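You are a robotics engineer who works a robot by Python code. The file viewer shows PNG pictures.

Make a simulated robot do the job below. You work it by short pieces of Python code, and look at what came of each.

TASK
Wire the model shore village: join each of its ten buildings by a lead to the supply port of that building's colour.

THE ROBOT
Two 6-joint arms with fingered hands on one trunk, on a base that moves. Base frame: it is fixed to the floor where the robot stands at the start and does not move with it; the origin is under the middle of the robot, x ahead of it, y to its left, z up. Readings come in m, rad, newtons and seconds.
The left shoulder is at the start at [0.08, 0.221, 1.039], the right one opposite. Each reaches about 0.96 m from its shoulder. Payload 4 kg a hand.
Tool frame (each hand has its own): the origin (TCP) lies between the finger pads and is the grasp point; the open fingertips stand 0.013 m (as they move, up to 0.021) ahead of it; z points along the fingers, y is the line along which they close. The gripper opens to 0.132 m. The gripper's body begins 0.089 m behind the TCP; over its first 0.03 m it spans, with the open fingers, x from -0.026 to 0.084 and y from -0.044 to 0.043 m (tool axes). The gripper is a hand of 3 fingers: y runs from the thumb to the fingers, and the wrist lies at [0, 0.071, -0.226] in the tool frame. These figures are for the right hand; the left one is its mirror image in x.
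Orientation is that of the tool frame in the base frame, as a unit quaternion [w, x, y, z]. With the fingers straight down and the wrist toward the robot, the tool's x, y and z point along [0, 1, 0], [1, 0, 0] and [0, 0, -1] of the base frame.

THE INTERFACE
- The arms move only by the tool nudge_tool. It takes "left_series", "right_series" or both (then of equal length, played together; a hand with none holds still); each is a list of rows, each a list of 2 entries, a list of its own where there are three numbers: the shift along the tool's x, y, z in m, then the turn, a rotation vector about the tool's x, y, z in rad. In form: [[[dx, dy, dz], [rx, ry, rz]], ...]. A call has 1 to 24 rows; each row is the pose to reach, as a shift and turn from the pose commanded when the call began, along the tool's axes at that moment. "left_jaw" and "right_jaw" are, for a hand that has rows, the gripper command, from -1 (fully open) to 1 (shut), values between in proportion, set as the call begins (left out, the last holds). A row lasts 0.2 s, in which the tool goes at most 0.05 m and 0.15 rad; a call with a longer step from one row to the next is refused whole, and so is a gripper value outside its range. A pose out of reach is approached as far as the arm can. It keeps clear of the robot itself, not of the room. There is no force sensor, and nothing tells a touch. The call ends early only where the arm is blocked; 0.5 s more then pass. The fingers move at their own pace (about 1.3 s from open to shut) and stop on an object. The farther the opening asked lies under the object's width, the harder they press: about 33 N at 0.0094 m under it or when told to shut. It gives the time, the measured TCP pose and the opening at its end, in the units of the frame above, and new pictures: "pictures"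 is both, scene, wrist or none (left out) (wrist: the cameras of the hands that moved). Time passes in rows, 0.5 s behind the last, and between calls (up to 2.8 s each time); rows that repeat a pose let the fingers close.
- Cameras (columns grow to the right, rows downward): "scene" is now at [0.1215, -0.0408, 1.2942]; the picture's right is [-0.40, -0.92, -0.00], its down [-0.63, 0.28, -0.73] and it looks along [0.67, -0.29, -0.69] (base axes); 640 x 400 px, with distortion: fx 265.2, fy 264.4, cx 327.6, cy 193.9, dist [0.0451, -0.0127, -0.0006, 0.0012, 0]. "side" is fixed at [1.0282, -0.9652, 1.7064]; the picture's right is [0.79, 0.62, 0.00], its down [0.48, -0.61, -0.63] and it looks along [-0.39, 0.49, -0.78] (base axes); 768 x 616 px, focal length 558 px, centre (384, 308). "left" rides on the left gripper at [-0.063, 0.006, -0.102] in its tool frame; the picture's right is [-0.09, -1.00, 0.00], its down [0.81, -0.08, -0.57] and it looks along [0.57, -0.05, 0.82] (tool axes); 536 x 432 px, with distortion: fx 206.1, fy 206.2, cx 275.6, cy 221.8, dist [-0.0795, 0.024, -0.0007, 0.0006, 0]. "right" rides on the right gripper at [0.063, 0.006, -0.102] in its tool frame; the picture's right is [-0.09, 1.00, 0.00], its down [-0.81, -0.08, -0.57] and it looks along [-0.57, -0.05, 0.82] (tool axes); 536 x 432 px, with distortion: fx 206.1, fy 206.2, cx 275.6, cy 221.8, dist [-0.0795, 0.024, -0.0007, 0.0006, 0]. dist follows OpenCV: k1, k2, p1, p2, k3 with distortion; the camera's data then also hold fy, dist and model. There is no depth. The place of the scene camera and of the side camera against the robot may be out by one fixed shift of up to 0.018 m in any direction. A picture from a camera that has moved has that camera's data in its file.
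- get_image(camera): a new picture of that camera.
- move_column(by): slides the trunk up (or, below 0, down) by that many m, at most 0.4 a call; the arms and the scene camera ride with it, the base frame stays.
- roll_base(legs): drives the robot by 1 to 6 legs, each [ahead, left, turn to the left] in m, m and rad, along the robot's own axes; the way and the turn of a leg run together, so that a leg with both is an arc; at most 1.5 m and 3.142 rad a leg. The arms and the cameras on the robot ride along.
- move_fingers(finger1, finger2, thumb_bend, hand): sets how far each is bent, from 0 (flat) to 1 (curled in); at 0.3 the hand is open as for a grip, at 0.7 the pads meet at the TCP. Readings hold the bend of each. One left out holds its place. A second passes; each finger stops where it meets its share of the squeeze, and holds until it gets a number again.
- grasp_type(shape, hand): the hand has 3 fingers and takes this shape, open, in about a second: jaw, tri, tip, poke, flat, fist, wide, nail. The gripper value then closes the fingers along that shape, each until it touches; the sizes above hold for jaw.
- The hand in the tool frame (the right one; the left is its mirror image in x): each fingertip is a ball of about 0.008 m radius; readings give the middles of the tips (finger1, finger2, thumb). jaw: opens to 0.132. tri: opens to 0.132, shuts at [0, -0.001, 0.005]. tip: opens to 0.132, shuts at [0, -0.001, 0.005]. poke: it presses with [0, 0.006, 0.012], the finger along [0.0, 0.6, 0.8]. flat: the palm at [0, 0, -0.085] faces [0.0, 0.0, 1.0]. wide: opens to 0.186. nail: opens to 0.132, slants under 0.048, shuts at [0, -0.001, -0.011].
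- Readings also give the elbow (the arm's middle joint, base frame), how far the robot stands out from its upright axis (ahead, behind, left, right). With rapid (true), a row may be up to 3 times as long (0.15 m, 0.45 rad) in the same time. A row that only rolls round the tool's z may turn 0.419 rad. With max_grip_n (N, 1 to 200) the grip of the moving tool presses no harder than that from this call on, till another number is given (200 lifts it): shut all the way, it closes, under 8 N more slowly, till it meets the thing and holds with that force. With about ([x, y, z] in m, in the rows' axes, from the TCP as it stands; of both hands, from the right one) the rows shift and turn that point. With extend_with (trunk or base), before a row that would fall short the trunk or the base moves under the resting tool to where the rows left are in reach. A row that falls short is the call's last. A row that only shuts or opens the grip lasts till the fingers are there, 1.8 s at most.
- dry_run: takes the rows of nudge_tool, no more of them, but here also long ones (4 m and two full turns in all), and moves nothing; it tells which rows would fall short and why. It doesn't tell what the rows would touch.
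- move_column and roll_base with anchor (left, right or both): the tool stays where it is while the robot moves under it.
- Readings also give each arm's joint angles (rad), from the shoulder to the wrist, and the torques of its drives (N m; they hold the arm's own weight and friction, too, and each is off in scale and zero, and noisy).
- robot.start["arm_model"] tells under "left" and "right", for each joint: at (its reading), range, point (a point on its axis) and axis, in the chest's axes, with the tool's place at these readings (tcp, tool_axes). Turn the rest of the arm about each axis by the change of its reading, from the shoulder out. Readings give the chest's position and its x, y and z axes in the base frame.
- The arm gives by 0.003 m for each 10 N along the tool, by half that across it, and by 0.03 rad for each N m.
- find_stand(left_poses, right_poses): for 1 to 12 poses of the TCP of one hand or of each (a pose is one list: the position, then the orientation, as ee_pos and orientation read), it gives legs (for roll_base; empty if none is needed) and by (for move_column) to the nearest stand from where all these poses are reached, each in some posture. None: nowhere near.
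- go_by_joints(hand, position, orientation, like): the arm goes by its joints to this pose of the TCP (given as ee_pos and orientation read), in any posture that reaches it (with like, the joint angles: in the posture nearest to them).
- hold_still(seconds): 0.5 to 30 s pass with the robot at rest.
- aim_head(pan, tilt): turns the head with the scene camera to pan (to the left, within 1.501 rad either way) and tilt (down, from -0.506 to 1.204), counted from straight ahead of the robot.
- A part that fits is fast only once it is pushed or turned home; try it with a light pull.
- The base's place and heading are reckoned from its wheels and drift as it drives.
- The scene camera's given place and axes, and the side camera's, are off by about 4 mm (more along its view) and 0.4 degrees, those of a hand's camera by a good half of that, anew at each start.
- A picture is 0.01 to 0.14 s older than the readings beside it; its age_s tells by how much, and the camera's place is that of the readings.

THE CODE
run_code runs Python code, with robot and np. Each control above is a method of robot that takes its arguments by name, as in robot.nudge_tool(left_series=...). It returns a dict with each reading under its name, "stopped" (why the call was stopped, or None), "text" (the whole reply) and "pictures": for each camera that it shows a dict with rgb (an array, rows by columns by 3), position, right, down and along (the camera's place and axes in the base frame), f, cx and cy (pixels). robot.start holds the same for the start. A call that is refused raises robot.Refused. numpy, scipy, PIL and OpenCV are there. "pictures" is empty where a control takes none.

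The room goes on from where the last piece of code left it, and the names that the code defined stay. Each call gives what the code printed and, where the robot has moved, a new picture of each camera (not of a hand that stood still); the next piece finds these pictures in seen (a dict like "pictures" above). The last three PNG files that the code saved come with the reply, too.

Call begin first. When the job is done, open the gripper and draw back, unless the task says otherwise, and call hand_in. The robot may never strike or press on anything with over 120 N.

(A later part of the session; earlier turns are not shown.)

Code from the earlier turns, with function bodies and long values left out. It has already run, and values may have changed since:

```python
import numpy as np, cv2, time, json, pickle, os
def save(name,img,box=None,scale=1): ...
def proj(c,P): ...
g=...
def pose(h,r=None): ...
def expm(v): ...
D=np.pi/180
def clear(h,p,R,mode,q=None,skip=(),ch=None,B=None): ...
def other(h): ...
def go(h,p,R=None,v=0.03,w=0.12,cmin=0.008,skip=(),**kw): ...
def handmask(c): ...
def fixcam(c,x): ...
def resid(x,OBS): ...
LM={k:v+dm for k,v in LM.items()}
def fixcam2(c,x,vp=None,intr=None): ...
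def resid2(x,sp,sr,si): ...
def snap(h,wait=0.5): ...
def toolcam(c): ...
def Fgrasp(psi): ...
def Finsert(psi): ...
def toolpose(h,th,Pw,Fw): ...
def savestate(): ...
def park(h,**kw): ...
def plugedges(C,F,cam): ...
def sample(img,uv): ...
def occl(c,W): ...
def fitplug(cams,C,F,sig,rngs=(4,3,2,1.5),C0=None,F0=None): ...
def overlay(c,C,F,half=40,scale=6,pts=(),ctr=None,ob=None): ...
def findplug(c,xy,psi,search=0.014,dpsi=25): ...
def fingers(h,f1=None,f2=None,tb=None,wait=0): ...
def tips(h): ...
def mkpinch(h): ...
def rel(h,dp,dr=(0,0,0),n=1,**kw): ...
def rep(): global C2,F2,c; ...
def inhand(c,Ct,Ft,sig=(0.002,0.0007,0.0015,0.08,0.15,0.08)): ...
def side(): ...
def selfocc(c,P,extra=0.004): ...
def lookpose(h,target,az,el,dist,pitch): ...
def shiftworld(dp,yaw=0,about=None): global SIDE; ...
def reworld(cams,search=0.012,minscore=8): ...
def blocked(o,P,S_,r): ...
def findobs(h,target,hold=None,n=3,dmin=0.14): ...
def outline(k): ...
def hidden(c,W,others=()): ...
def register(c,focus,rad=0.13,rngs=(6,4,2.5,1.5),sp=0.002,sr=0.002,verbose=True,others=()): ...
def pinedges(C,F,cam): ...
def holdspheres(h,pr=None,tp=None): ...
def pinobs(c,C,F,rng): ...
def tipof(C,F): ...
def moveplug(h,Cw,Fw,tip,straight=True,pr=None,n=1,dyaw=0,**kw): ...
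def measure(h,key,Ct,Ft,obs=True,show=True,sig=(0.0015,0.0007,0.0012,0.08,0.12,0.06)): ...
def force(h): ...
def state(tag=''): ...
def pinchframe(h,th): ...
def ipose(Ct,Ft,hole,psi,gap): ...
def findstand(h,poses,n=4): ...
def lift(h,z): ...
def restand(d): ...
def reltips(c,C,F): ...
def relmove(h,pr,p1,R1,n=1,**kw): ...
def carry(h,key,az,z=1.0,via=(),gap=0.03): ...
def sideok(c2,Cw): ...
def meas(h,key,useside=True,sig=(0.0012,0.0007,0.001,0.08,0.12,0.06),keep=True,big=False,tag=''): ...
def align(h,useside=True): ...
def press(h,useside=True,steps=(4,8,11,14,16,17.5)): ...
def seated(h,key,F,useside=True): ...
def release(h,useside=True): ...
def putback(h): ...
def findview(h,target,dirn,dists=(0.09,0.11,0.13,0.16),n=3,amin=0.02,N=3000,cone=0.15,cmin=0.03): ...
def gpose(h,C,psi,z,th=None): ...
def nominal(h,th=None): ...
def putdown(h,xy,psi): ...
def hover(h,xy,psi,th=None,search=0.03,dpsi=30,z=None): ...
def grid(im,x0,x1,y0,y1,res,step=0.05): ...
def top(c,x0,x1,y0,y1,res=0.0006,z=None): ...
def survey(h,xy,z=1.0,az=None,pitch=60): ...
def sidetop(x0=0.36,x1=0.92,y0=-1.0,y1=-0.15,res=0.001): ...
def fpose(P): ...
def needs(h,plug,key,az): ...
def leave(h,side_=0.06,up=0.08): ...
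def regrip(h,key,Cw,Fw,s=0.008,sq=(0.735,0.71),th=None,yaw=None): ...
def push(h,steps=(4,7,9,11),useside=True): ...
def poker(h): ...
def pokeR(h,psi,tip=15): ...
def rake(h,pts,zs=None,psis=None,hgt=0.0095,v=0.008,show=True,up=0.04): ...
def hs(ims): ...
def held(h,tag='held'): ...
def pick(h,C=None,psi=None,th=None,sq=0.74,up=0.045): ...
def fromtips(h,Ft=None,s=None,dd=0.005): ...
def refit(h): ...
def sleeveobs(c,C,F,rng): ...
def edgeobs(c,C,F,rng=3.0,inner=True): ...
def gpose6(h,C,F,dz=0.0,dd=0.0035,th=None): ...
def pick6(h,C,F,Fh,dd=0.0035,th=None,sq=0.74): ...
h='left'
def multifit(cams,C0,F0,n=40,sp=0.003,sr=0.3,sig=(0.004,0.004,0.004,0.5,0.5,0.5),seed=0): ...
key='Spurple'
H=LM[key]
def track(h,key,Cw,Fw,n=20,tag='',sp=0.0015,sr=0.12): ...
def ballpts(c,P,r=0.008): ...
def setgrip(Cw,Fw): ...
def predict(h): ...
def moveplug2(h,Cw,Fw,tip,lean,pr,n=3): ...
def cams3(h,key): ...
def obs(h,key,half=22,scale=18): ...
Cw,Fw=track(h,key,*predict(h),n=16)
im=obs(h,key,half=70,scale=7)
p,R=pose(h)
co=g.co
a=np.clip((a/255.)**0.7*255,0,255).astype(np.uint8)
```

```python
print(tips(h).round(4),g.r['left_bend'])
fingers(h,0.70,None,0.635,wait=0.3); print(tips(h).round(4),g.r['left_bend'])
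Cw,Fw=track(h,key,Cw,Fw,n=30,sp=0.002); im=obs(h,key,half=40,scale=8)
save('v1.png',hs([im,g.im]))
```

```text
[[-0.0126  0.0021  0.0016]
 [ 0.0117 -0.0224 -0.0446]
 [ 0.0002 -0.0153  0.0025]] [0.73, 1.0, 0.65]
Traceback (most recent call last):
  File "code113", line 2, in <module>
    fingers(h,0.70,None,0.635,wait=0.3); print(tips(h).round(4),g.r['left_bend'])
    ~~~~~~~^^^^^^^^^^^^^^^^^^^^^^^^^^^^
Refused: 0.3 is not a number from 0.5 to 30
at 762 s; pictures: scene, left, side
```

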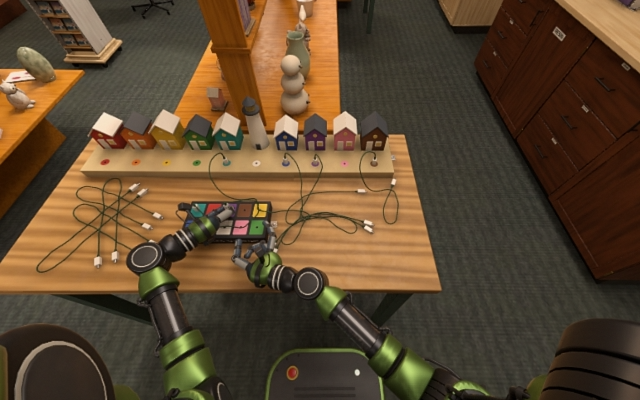

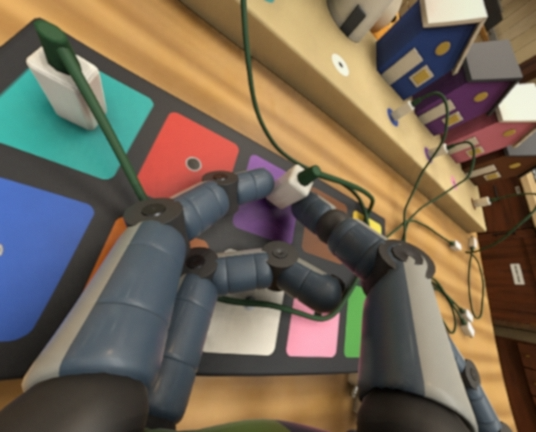

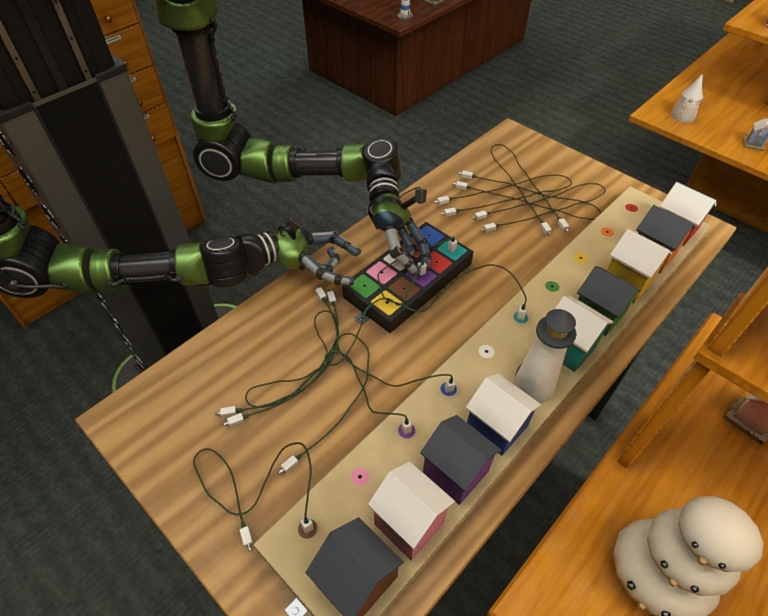

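```python
Cw,Fw=track(h,key,Cw,Fw,n=40,sp=0.002); im=obs(h,key,half=40,scale=8); print(tips(h).round(4),g.r['left_bend'],np.arctan2(Fw[1,2],Fw[0,2])/D)
save('v1.png',hs([im,g.im]))
```

```text
sc 49.6 n12 tip [ 0.1  0.4 -3. ] lean [-1.1 -2.8] C [ 0.5  1.4 18.9] tips [[1.7, 15.9, 11.8], [-5.9, -12.5, 17.6]] gap 30.0 tq [7.9 8.8]
obs reg 149 [-1.5 -0.2 -0. ] right dir [ 0.54 -0.84  0.  ] mm/px 1.15
[[-0.0115  0.008   0.006 ]
 [ 0.0117 -0.0224 -0.0446]
 [ 0.0006 -0.0194  0.0042]] [0.7, 1.0, 0.63] -20.714920152137577
at 762 s; pictures: scene, side, v1.png
```

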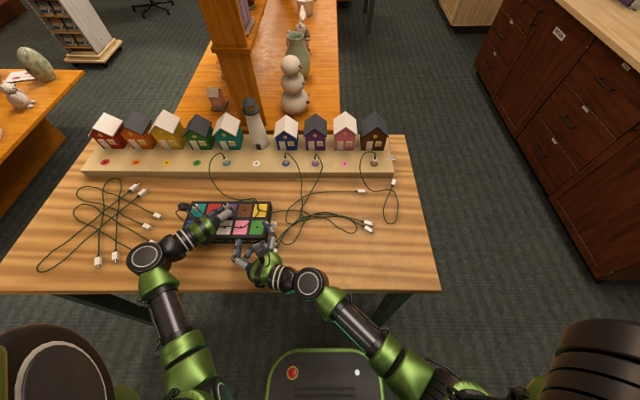

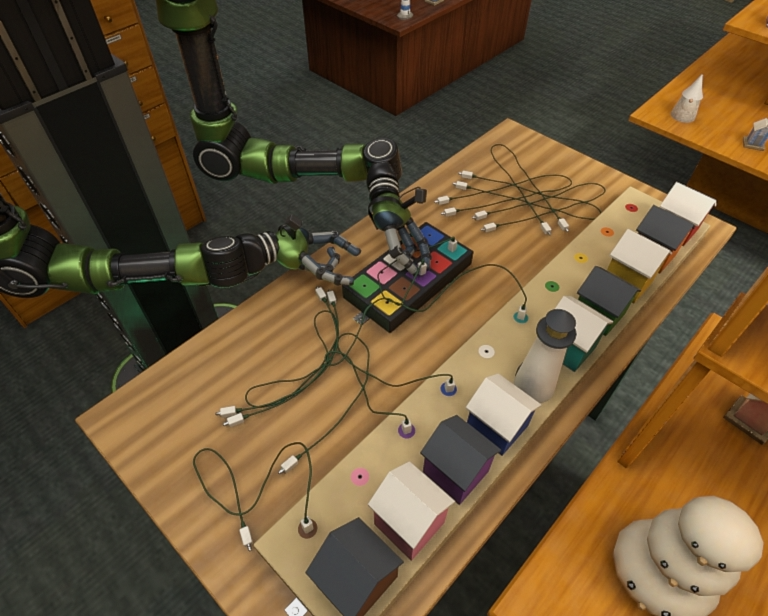

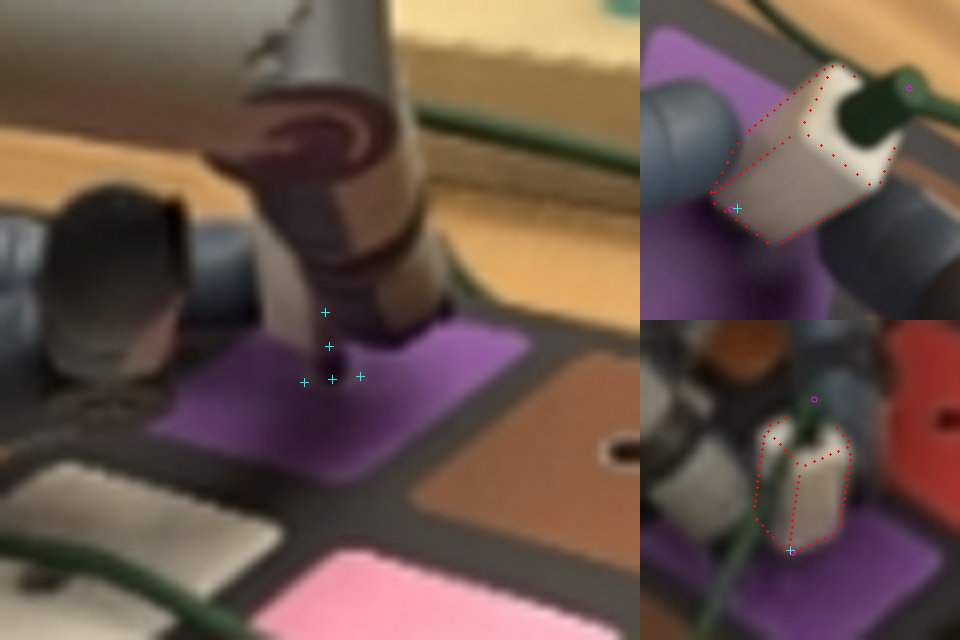

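```python
rel(h,[0,0,0.011],n=3)
Cw2,Fw2=track(h,key,Cw,Fw,n=10)
regrip(h,key,Cw2,Fw2,yaw=-18*D)
Cw,Fw=track(h,key,Cw2,Fw2,n=16); im=obs(h,key,half=40,scale=8); p,R=pose(h); print(clear(h,p+[0,0,-0.008],R,'pinch',skip=(key,)))
save('v1.png',hs([im,g.im]))
```

```text
sc 40.5 n10 tip [-0.3  0.3 -3.2] lean [-2.5 -0.8] C [ 0.6  0.6 18.8] tips [[0.7, 16.6, 24.4], [-6.1, -12.4, 29.4]] gap 30.2 tq [9.  8.7]
regrip tips [[-4.8, 20.5, -4.9], [-11.2, -19.5, 2.3]]
gap 23.6 [[-0.0117, 0.0148, 0.0063], [-0.0004, -0.0053, 0.0011]]
 sc 40.2 n2 tip [-0.4  0.8 -3.4] lean [-2.1 -7.3] C [ 0.4  3.6 18.4] tips [[5.8, 14.7, 25.2], [-5.4, -5.9, 28.0]] gap 23.6 tq [8.1 7.8]
obs reg 197 [-1.5 -0.2 -0.1] right dir [ 0.54 -0.84  0.  ] mm/px 1.15
(0.009820852511666096, 'supply', 0)
at 771 s; pictures: scene, left, side, v1.png
```

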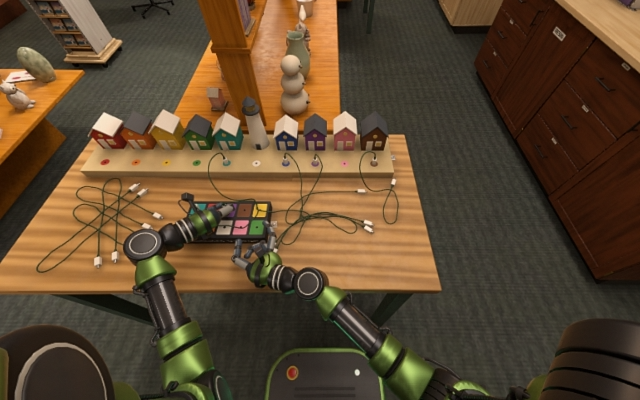

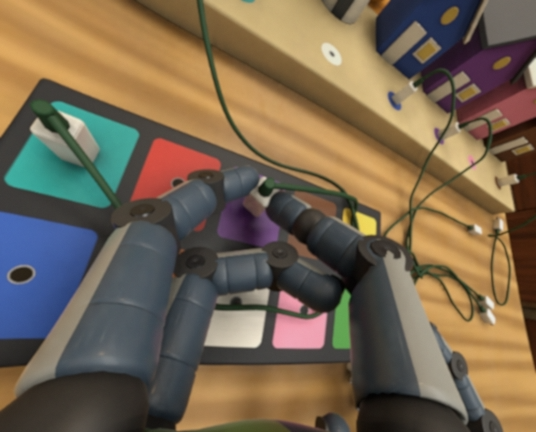

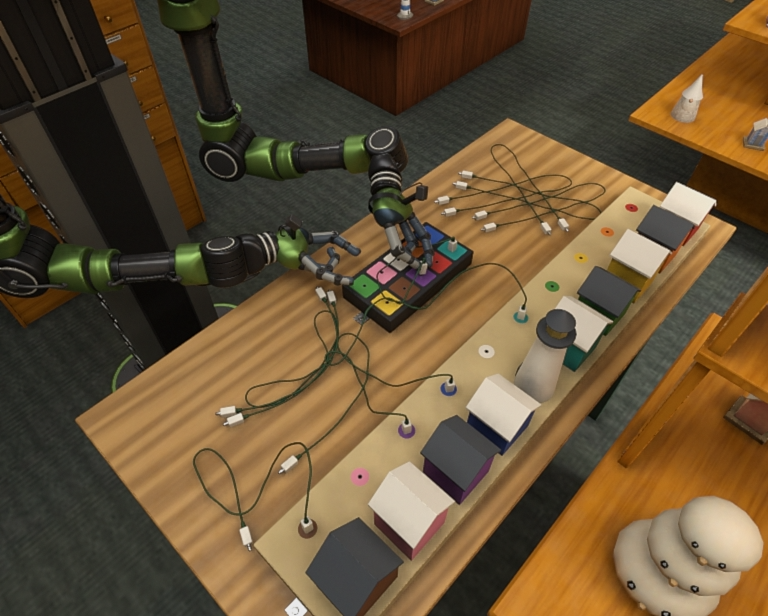

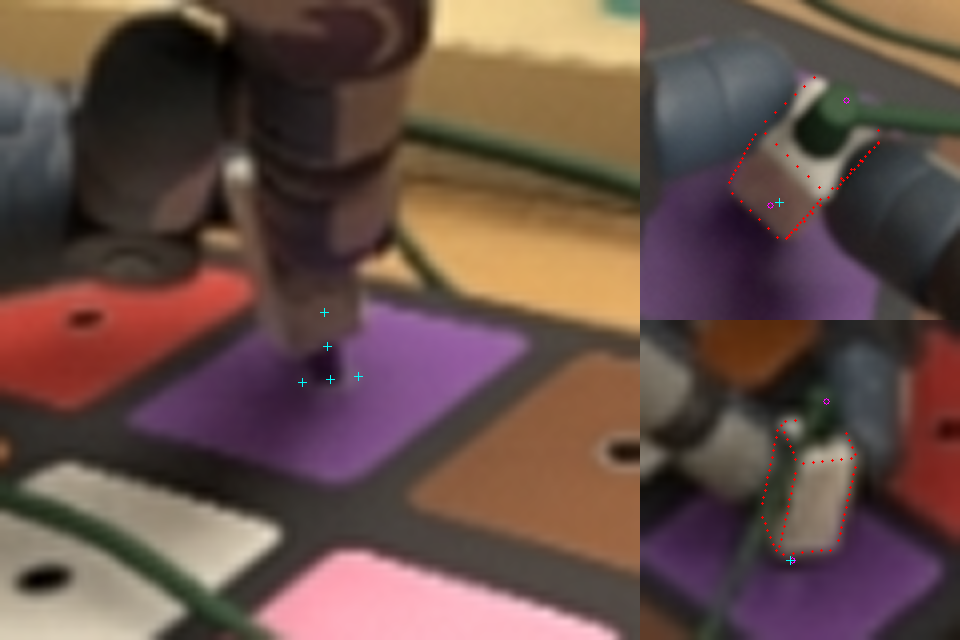

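```python
rel(h,[-0.0005,-0.004,0],n=3)
Cw,Fw=track(h,key,Cw+[0,-0.003,0],Finsert(np.arctan2(Fw[1,2],Fw[0,2])),n=24); im=obs(h,key,half=40,scale=8)
save('v1.png',hs([im,g.im]))
```

```text
sc 38.7 n17 tip [-0.2  0.9 -3.2] lean [-1.8 -6. ] C [ 0.5  3.2 18.6] tips [[6.9, 14.5, 24.6], [-7.0, -7.1, 27.9]] gap 25.8 tq [5.5 6.6]
obs reg 205 [-1.5 -0.2 -0.1] right dir [ 0.54 -0.84  0.  ] mm/px 1.14
at 773 s; pictures: scene, side, v1.png
```

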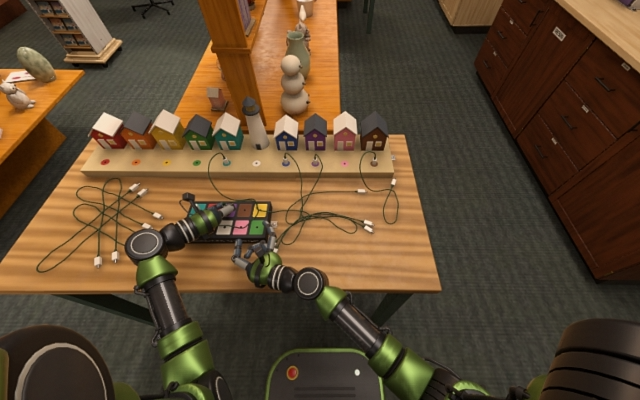

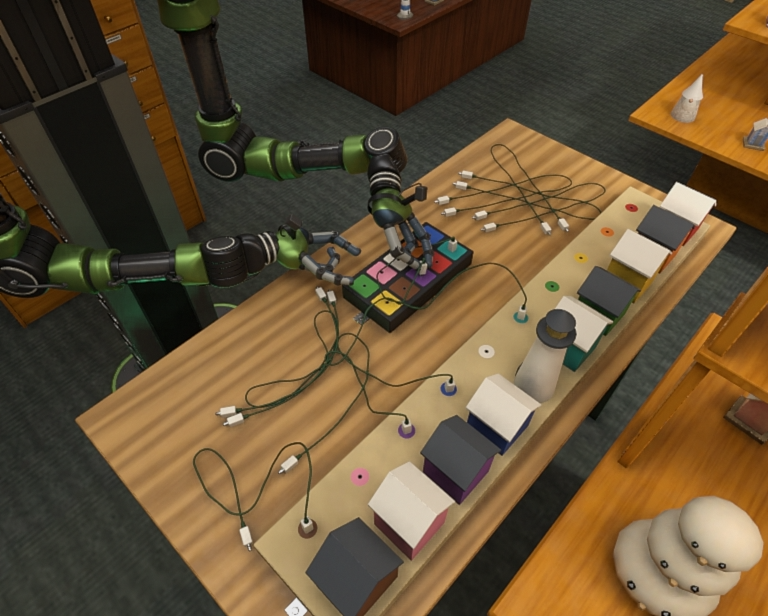

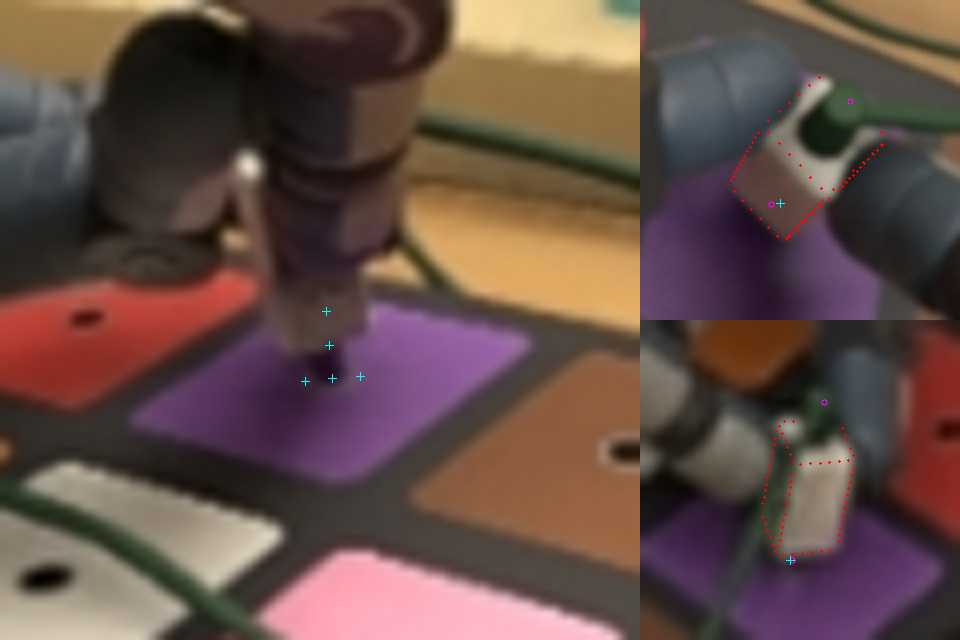

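```python
def turnabout(h,P,rv,dp=(0,0,0),n=3):
    p,R=pose(h); Rv=expm(np.array(rv)); return relmove(h,(p,R),P+Rv@(p-P)+np.array(dp),Rv@R,n=n)
p,R=pose(h); P=p+R@tips(h)[[0,2]].mean(0); a=Fw[:,0]; ax=np.cross(a,[0,0,-1.]); rv=ax/np.linalg.norm(ax)*7*D; print(rv/D)
turnabout(h,P,rv)
Cw,Fw=track(h,key,Cw+[0,-0.003,0],Finsert(np.arctan2(Fw[1,2],Fw[0,2])),n=24); im=obs(h,key,half=40,scale=8)
save('v1.png',hs([im,g.im]))
```

```text
[ 6.706  -2.0073  0.    ]
 sc 40.9 n20 tip [-0.3  0.6 -3.6] lean [-0.9 -4.1] C [ 0.   2.2 18.3] tips [[5.8, 12.5, 26.4], [-6.9, -7.5, 27.1]] gap 23.7 tq [7.  7.4]
obs reg 199 [-1.4 -0.2 -0.1] right dir [ 0.54 -0.84  0.  ] mm/px 1.14
at 774 s; pictures: scene, left, side, v1.png
```

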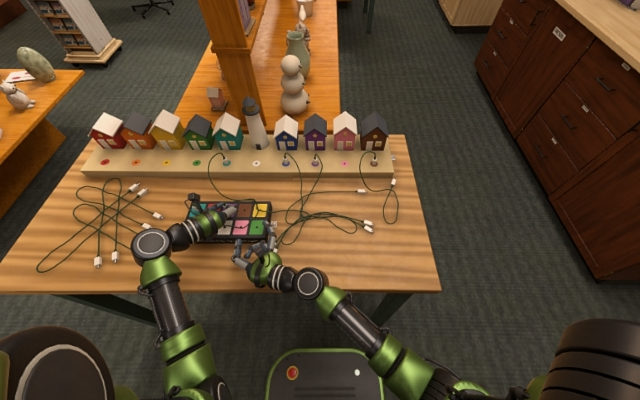

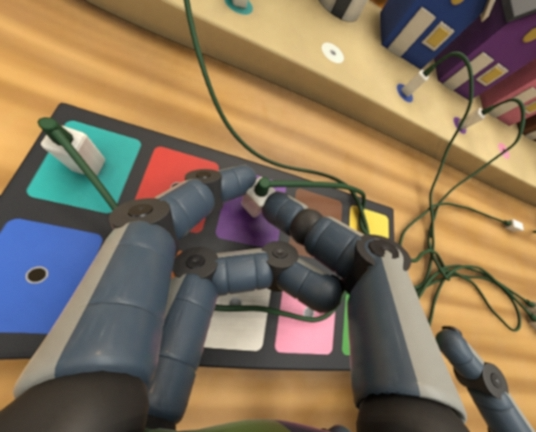

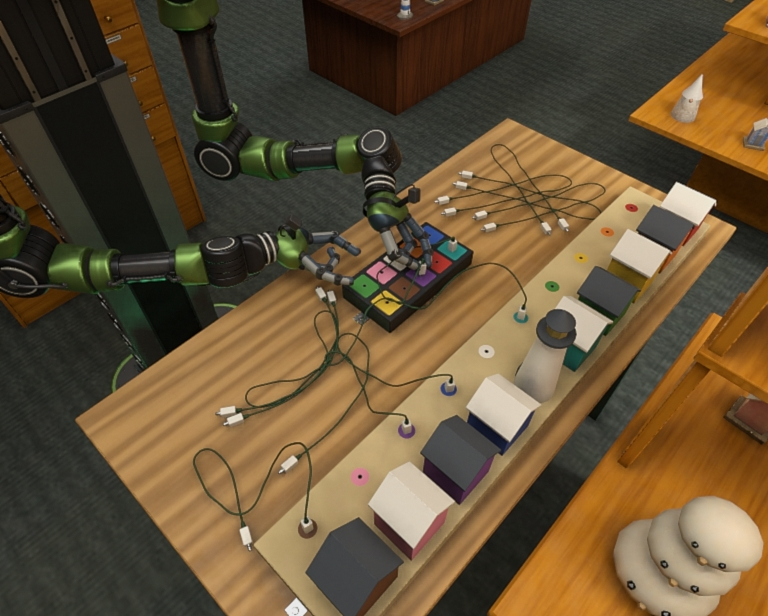

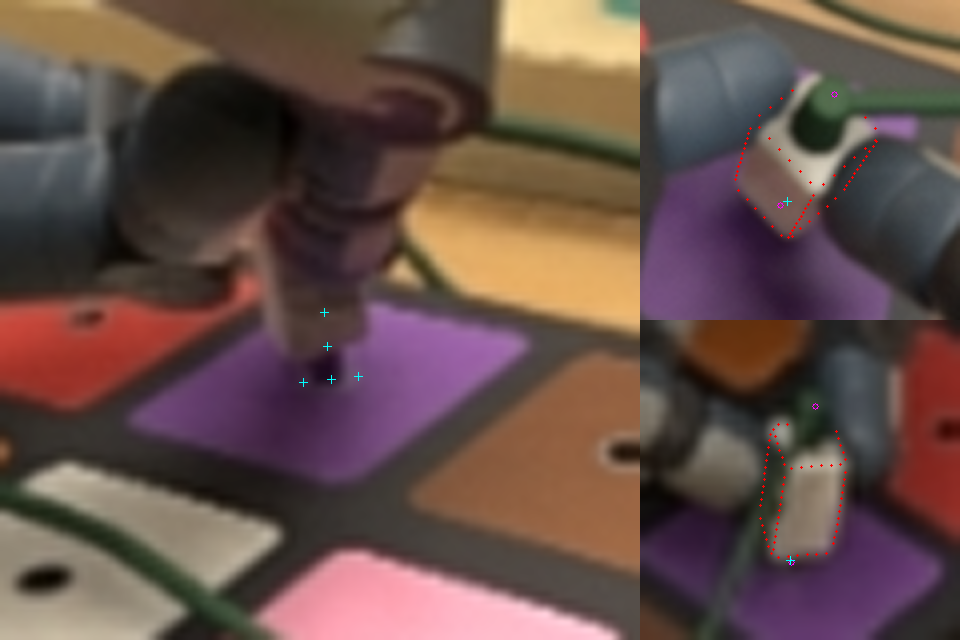

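```python
p,R=pose(h); P=p+R@tips(h)[[0,2]].mean(0)
turnabout(h,P,[2.5*D,0,0],dp=[0.0003,-0.0015,0],n=2)
Cw,Fw=track(h,key,Cw+[0,-0.0015,0],Finsert(np.arctan2(Fw[1,2],Fw[0,2])),n=14,tag='0'); setgrip(Cw,Fw); ims=[g.im]
tot=0
for st_ in (4,3,3,2.5,2):
    rel(h,[0,0,-st_/1000],n=2); tot+=st_
    Cw,Fw=track(h,key,*predict(h),n=14,tag=str(tot)); ims.append(g.im)
    if (tipof(Cw,Fw)-H)[2]<-0.0089 or np.linalg.norm(Fw[:2,0])>10*D: break
im=obs(h,key,half=40,scale=8); save('v1.png',hs([im]+ims[-3:]))
```

```text
0 sc 40.4 n13 tip [-0.5  0.5 -3.9] lean [-3.4 -2.2] C [ 0.8  1.3 18.1] tips [[7.0, 11.1, 26.5], [-5.7, -8.9, 26.2]] gap 23.7 tq [6.6 6.4]
4 sc 41.8 n12 tip [-0.6  0.3 -4.8] lean [-3.3 -3. ] C [ 0.6  1.5 17.1] tips [[6.9, 11.2, 25.1], [-6.5, -8.7, 24.5]] gap 24.0 tq [4.4 4.8]
7 sc 42.1 n13 tip [-0.7  0.4 -5.3] lean [-2.6 -3.6] C [ 0.3  1.8 16.7] tips [[6.7, 11.6, 24.0], [-6.8, -8.3, 23.3]] gap 24.0 tq [2.9 2.4]
10 sc 42.6 n11 tip [-0.7  0.  -9.1] lean [-3.  -3.7] C [ 0.4  1.5 12.8] tips [[6.6, 11.4, 20.8], [-6.8, -8.5, 20.2]] gap 24.0 tq [4.5 3.6]
obs reg 181 [-0.9  1.   1. ] right dir [ 0.54 -0.84  0.  ] mm/px 1.15
at 779 s; pictures: scene, left, side, v1.png
```

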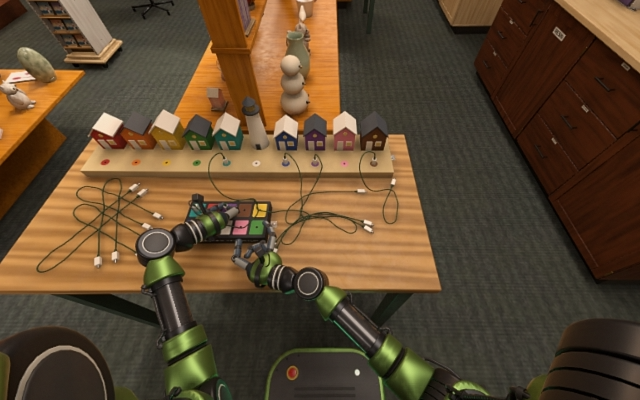

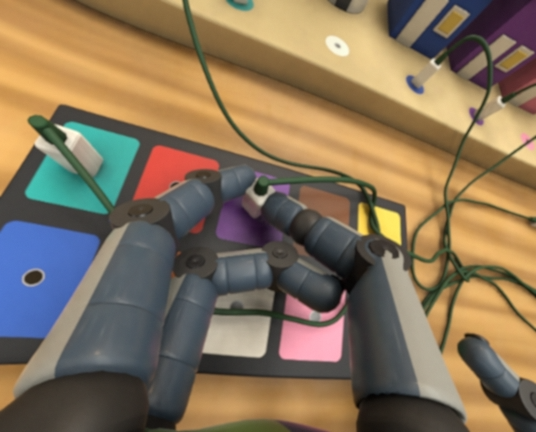

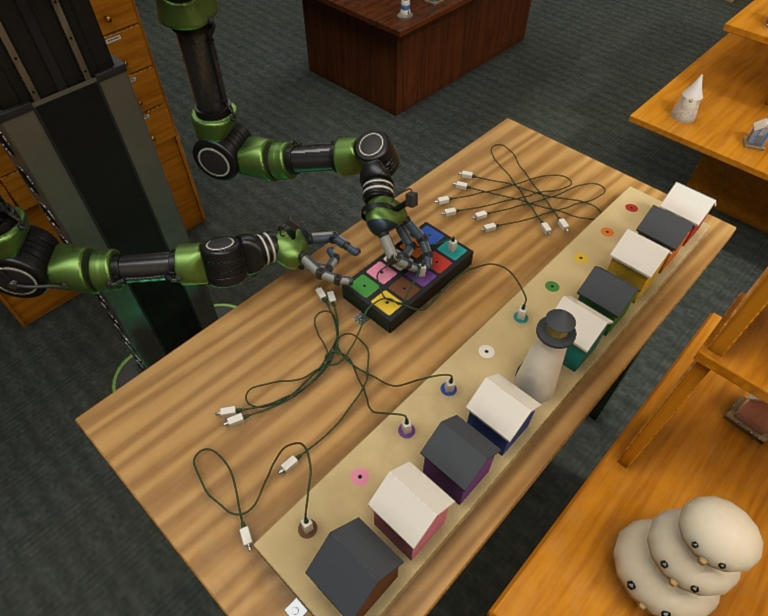

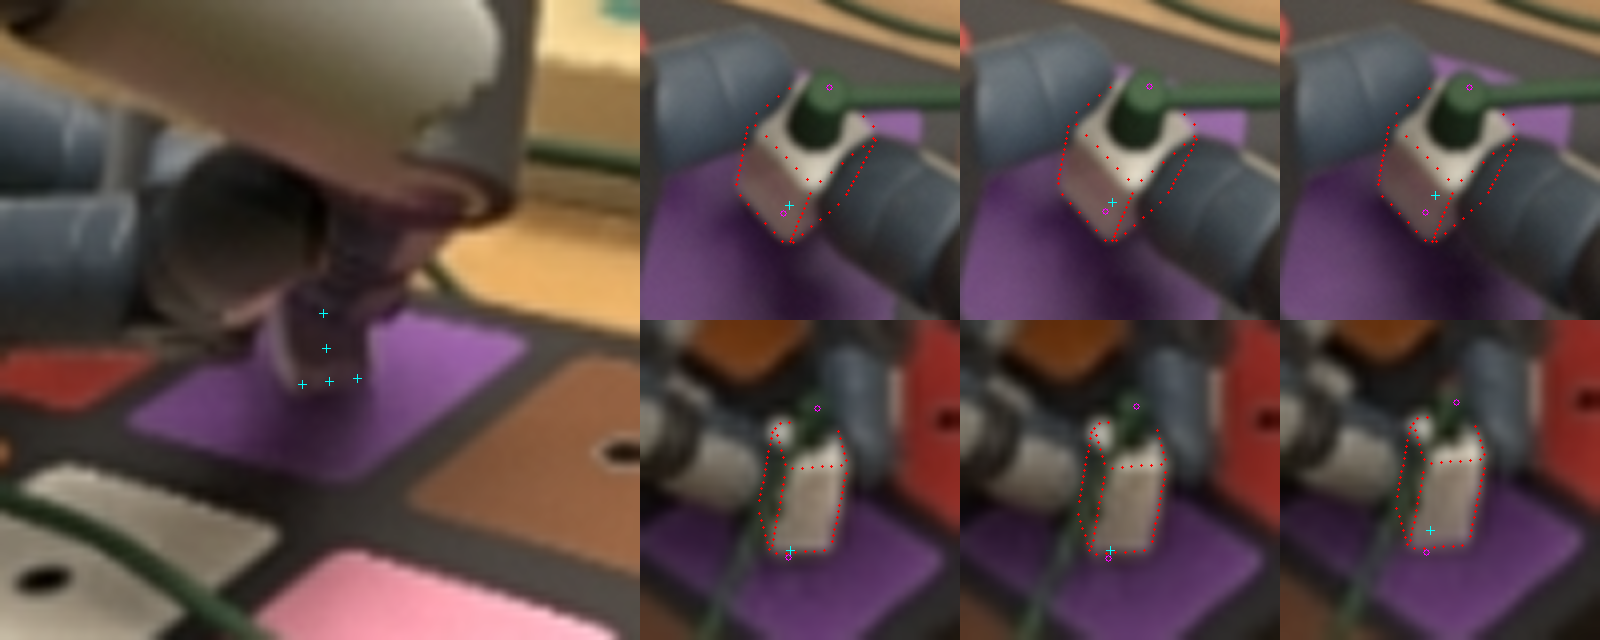

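```python
g.pressed=4.0; g.dz=0; g.az=-18*D; g.m=dict(g.m); g.m['F']=Fw
release(h); im=obs(h,key,half=40,scale=12); save('v1.png',im)
```

```text
seated Spurple tip [ 0.1  0.5 -8.5] lean [1.  1.6] rms 0.82 reg 148
obs reg 232 [-1.2  1.   0.5] right dir [ 0.54 -0.84  0.  ] mm/px 1.14
at 784 s; pictures: scene, left, side, s.png, v1.png
```

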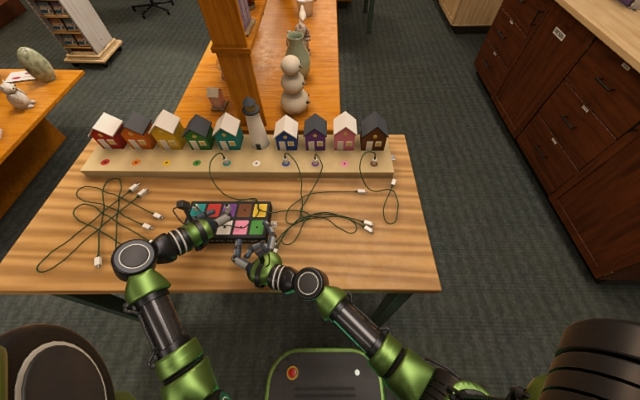

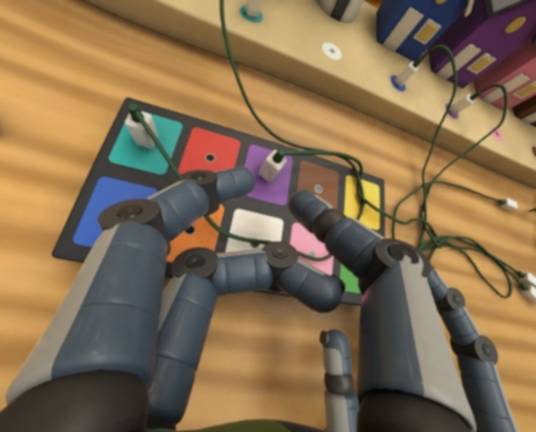

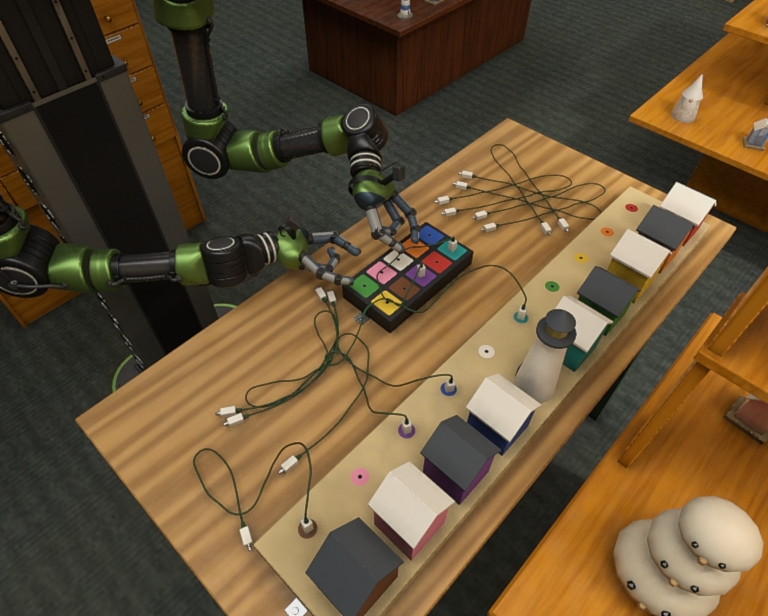

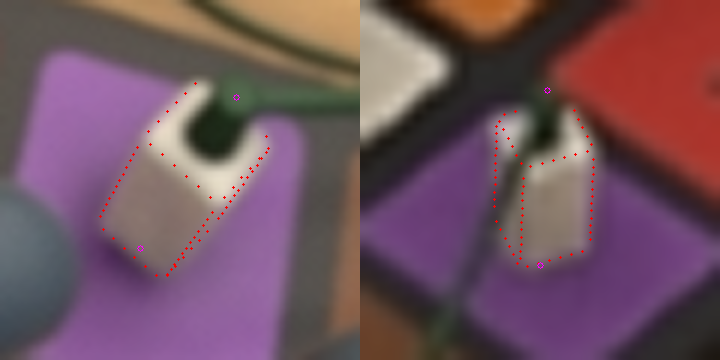

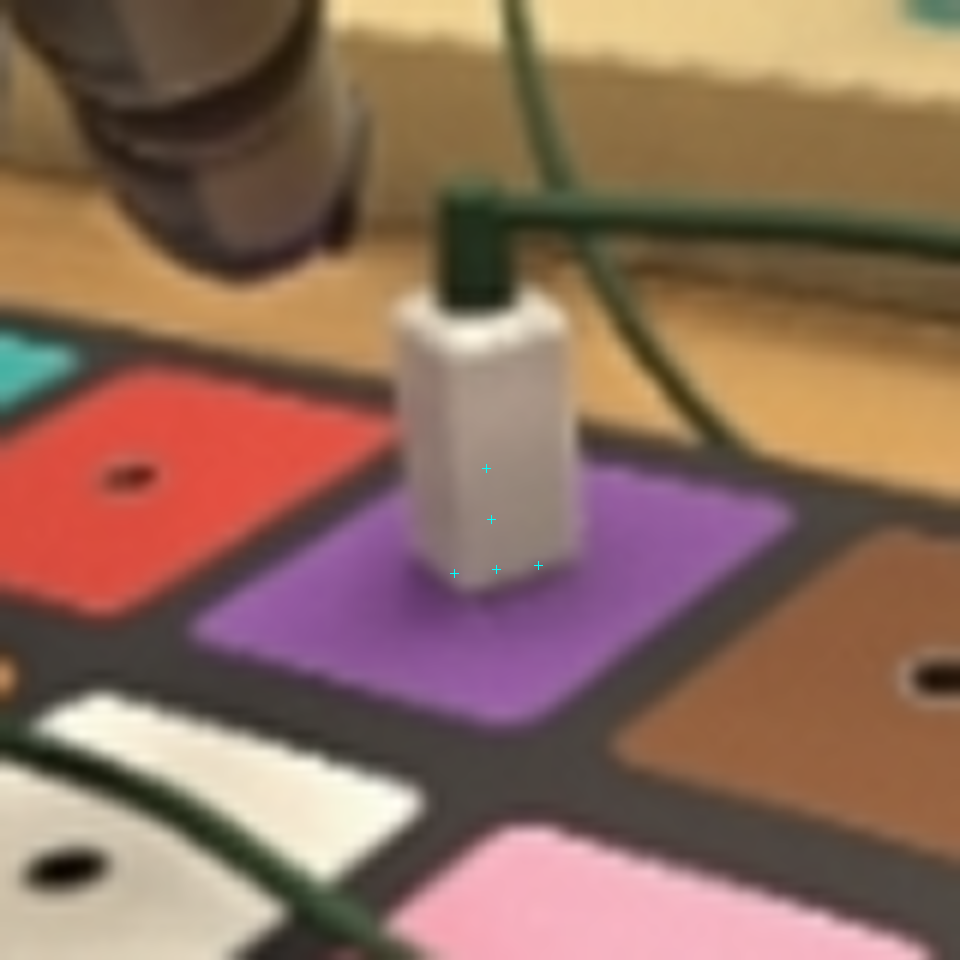

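```python
leave_ok=True
go('left',pose('left')[0]+[-0.02,0.03,0.08],v=0.02,cmin=0.003)
def depth(cams,key,show=True):
    H=LM[key]; res=[]
    cams=[register(c,key,verbose=False,sp=0.004) if 'hand' in c and 'nreg' not in c else c for c in cams]
    for yaw in np.arange(-45,45,11.25):
        for z in (0.012,0.0145):
            C_,F_,info=fitplug(cams,H+[0,0,z],Finsert(yaw*D),(0.004,0.0005,0.0005,0.2,0.03,0.03)); sc=0
            for c,o in zip(cams,info['ob']):
                e=((proj(c,o['P']@F_.T+C_)-o['uv'])*o['n']).sum(1); sc+=(o['w']*np.exp(-e*e/0.5)).sum()
            res.append((sc,C_,F_,info))
    res.sort(key=lambda r:-r[0]); k=[r for r in res if r[0]>res[0][0]-1.5]; sc,C_,F_,info=res[0]
    print(key,'sc %.1f'%sc,'depth',[round((tipof(r[1],r[2])-H)[2]*1000,1) for r in k[:5]],'sd %.2f'%(info['sd'][0]*1000),'yaw %.0f'%(np.arctan2(F_[1,2],F_[0,2])/D),'lean',(F_[:2,0]/D).round(1),'dist',[round(np.linalg.norm(c['position']-H),2) for c in cams],'reg',[c.get('nreg') for c in cams])
    c=cams[0]; half=int(np.clip(0.03*c['f']/np.linalg.norm(c['position']-H),12,60))
    g.dim=cv2.resize(overlay(c,C_,F_,half,8),(400,400),interpolation=cv2.INTER_AREA); return C_,F_
co=snap('right'); ims=[]
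for k in ['Spurple','Steal','Hteal','Hblue']:
    depth([co],k); ims.append(g.dim)
save('v1.png',hs(ims))
```

```text
Spurple sc 38.1 depth [-8.6, -8.6, -8.6, -8.6, -8.6] sd 0.25 yaw 59 lean [-1.7  1.2] dist [0.25] reg [238]
Steal sc 41.5 depth [-8.3, -8.3, -8.3, -8.3, -8.3] sd 0.24 yaw 0 lean [-0.8 -0.3] dist [0.31] reg [156]
Hteal sc 38.2 depth [-8.0, -8.0, -8.6, -8.7, -8.6] sd 0.25 yaw 10 lean [0.4 0.1] dist [0.43] reg [51]
Hblue sc 36.2 depth [-8.0, -8.0, -8.0, -8.0, -7.9] sd 0.18 yaw 26 lean [-2.9  0.4] dist [0.39] reg [45]
at 786 s; pictures: scene, left, side, v1.png
```

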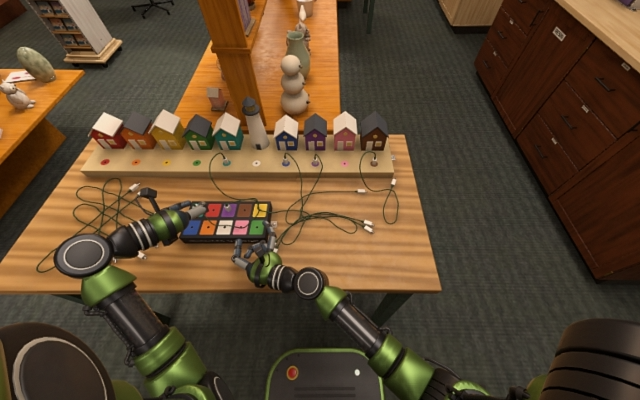

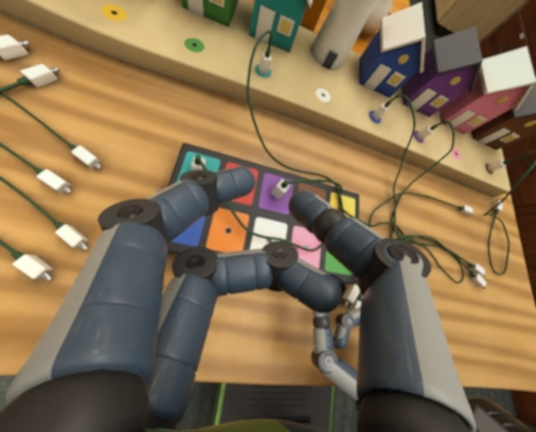

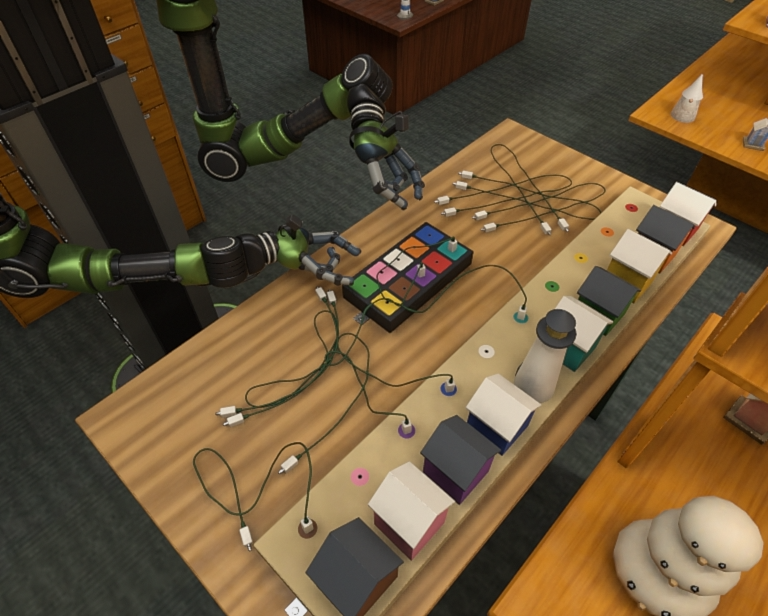

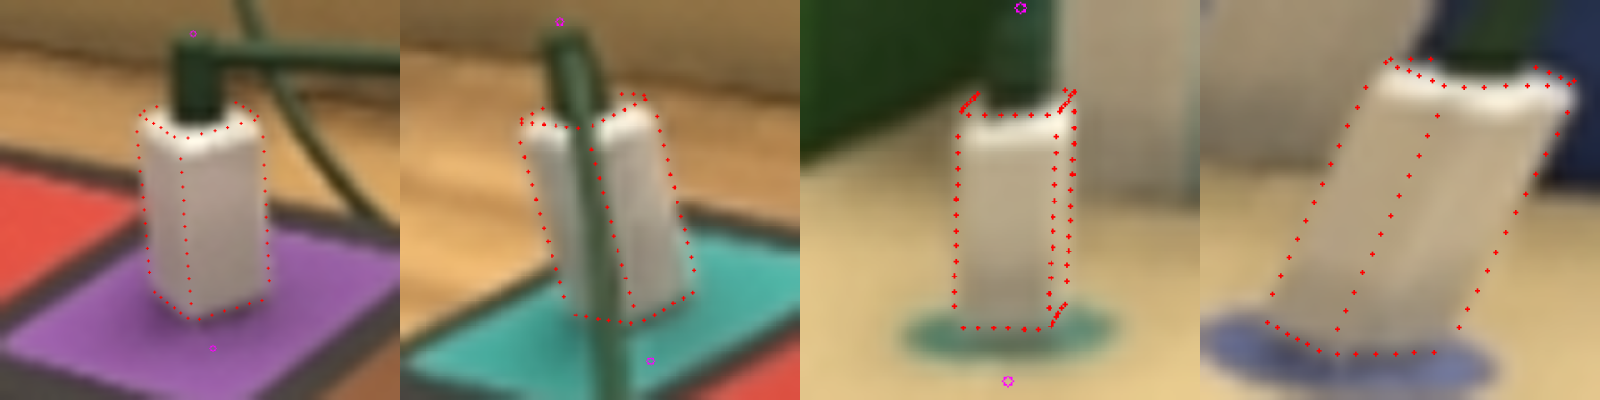

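```python
park('left'); lift('right',1.0)
c=survey('right',(0.66,-0.56),1.03,pitch=58)
save('v1.png',top(c,0.46,0.88,-0.80,-0.2,0.0005))
s=side(); save('v2.png',top(s,0.46,0.9,-0.98,-0.2,0.0006))
savestate()
```

```text
at 792 s; pictures: scene, right, left, side, v1.png, v2.png
```

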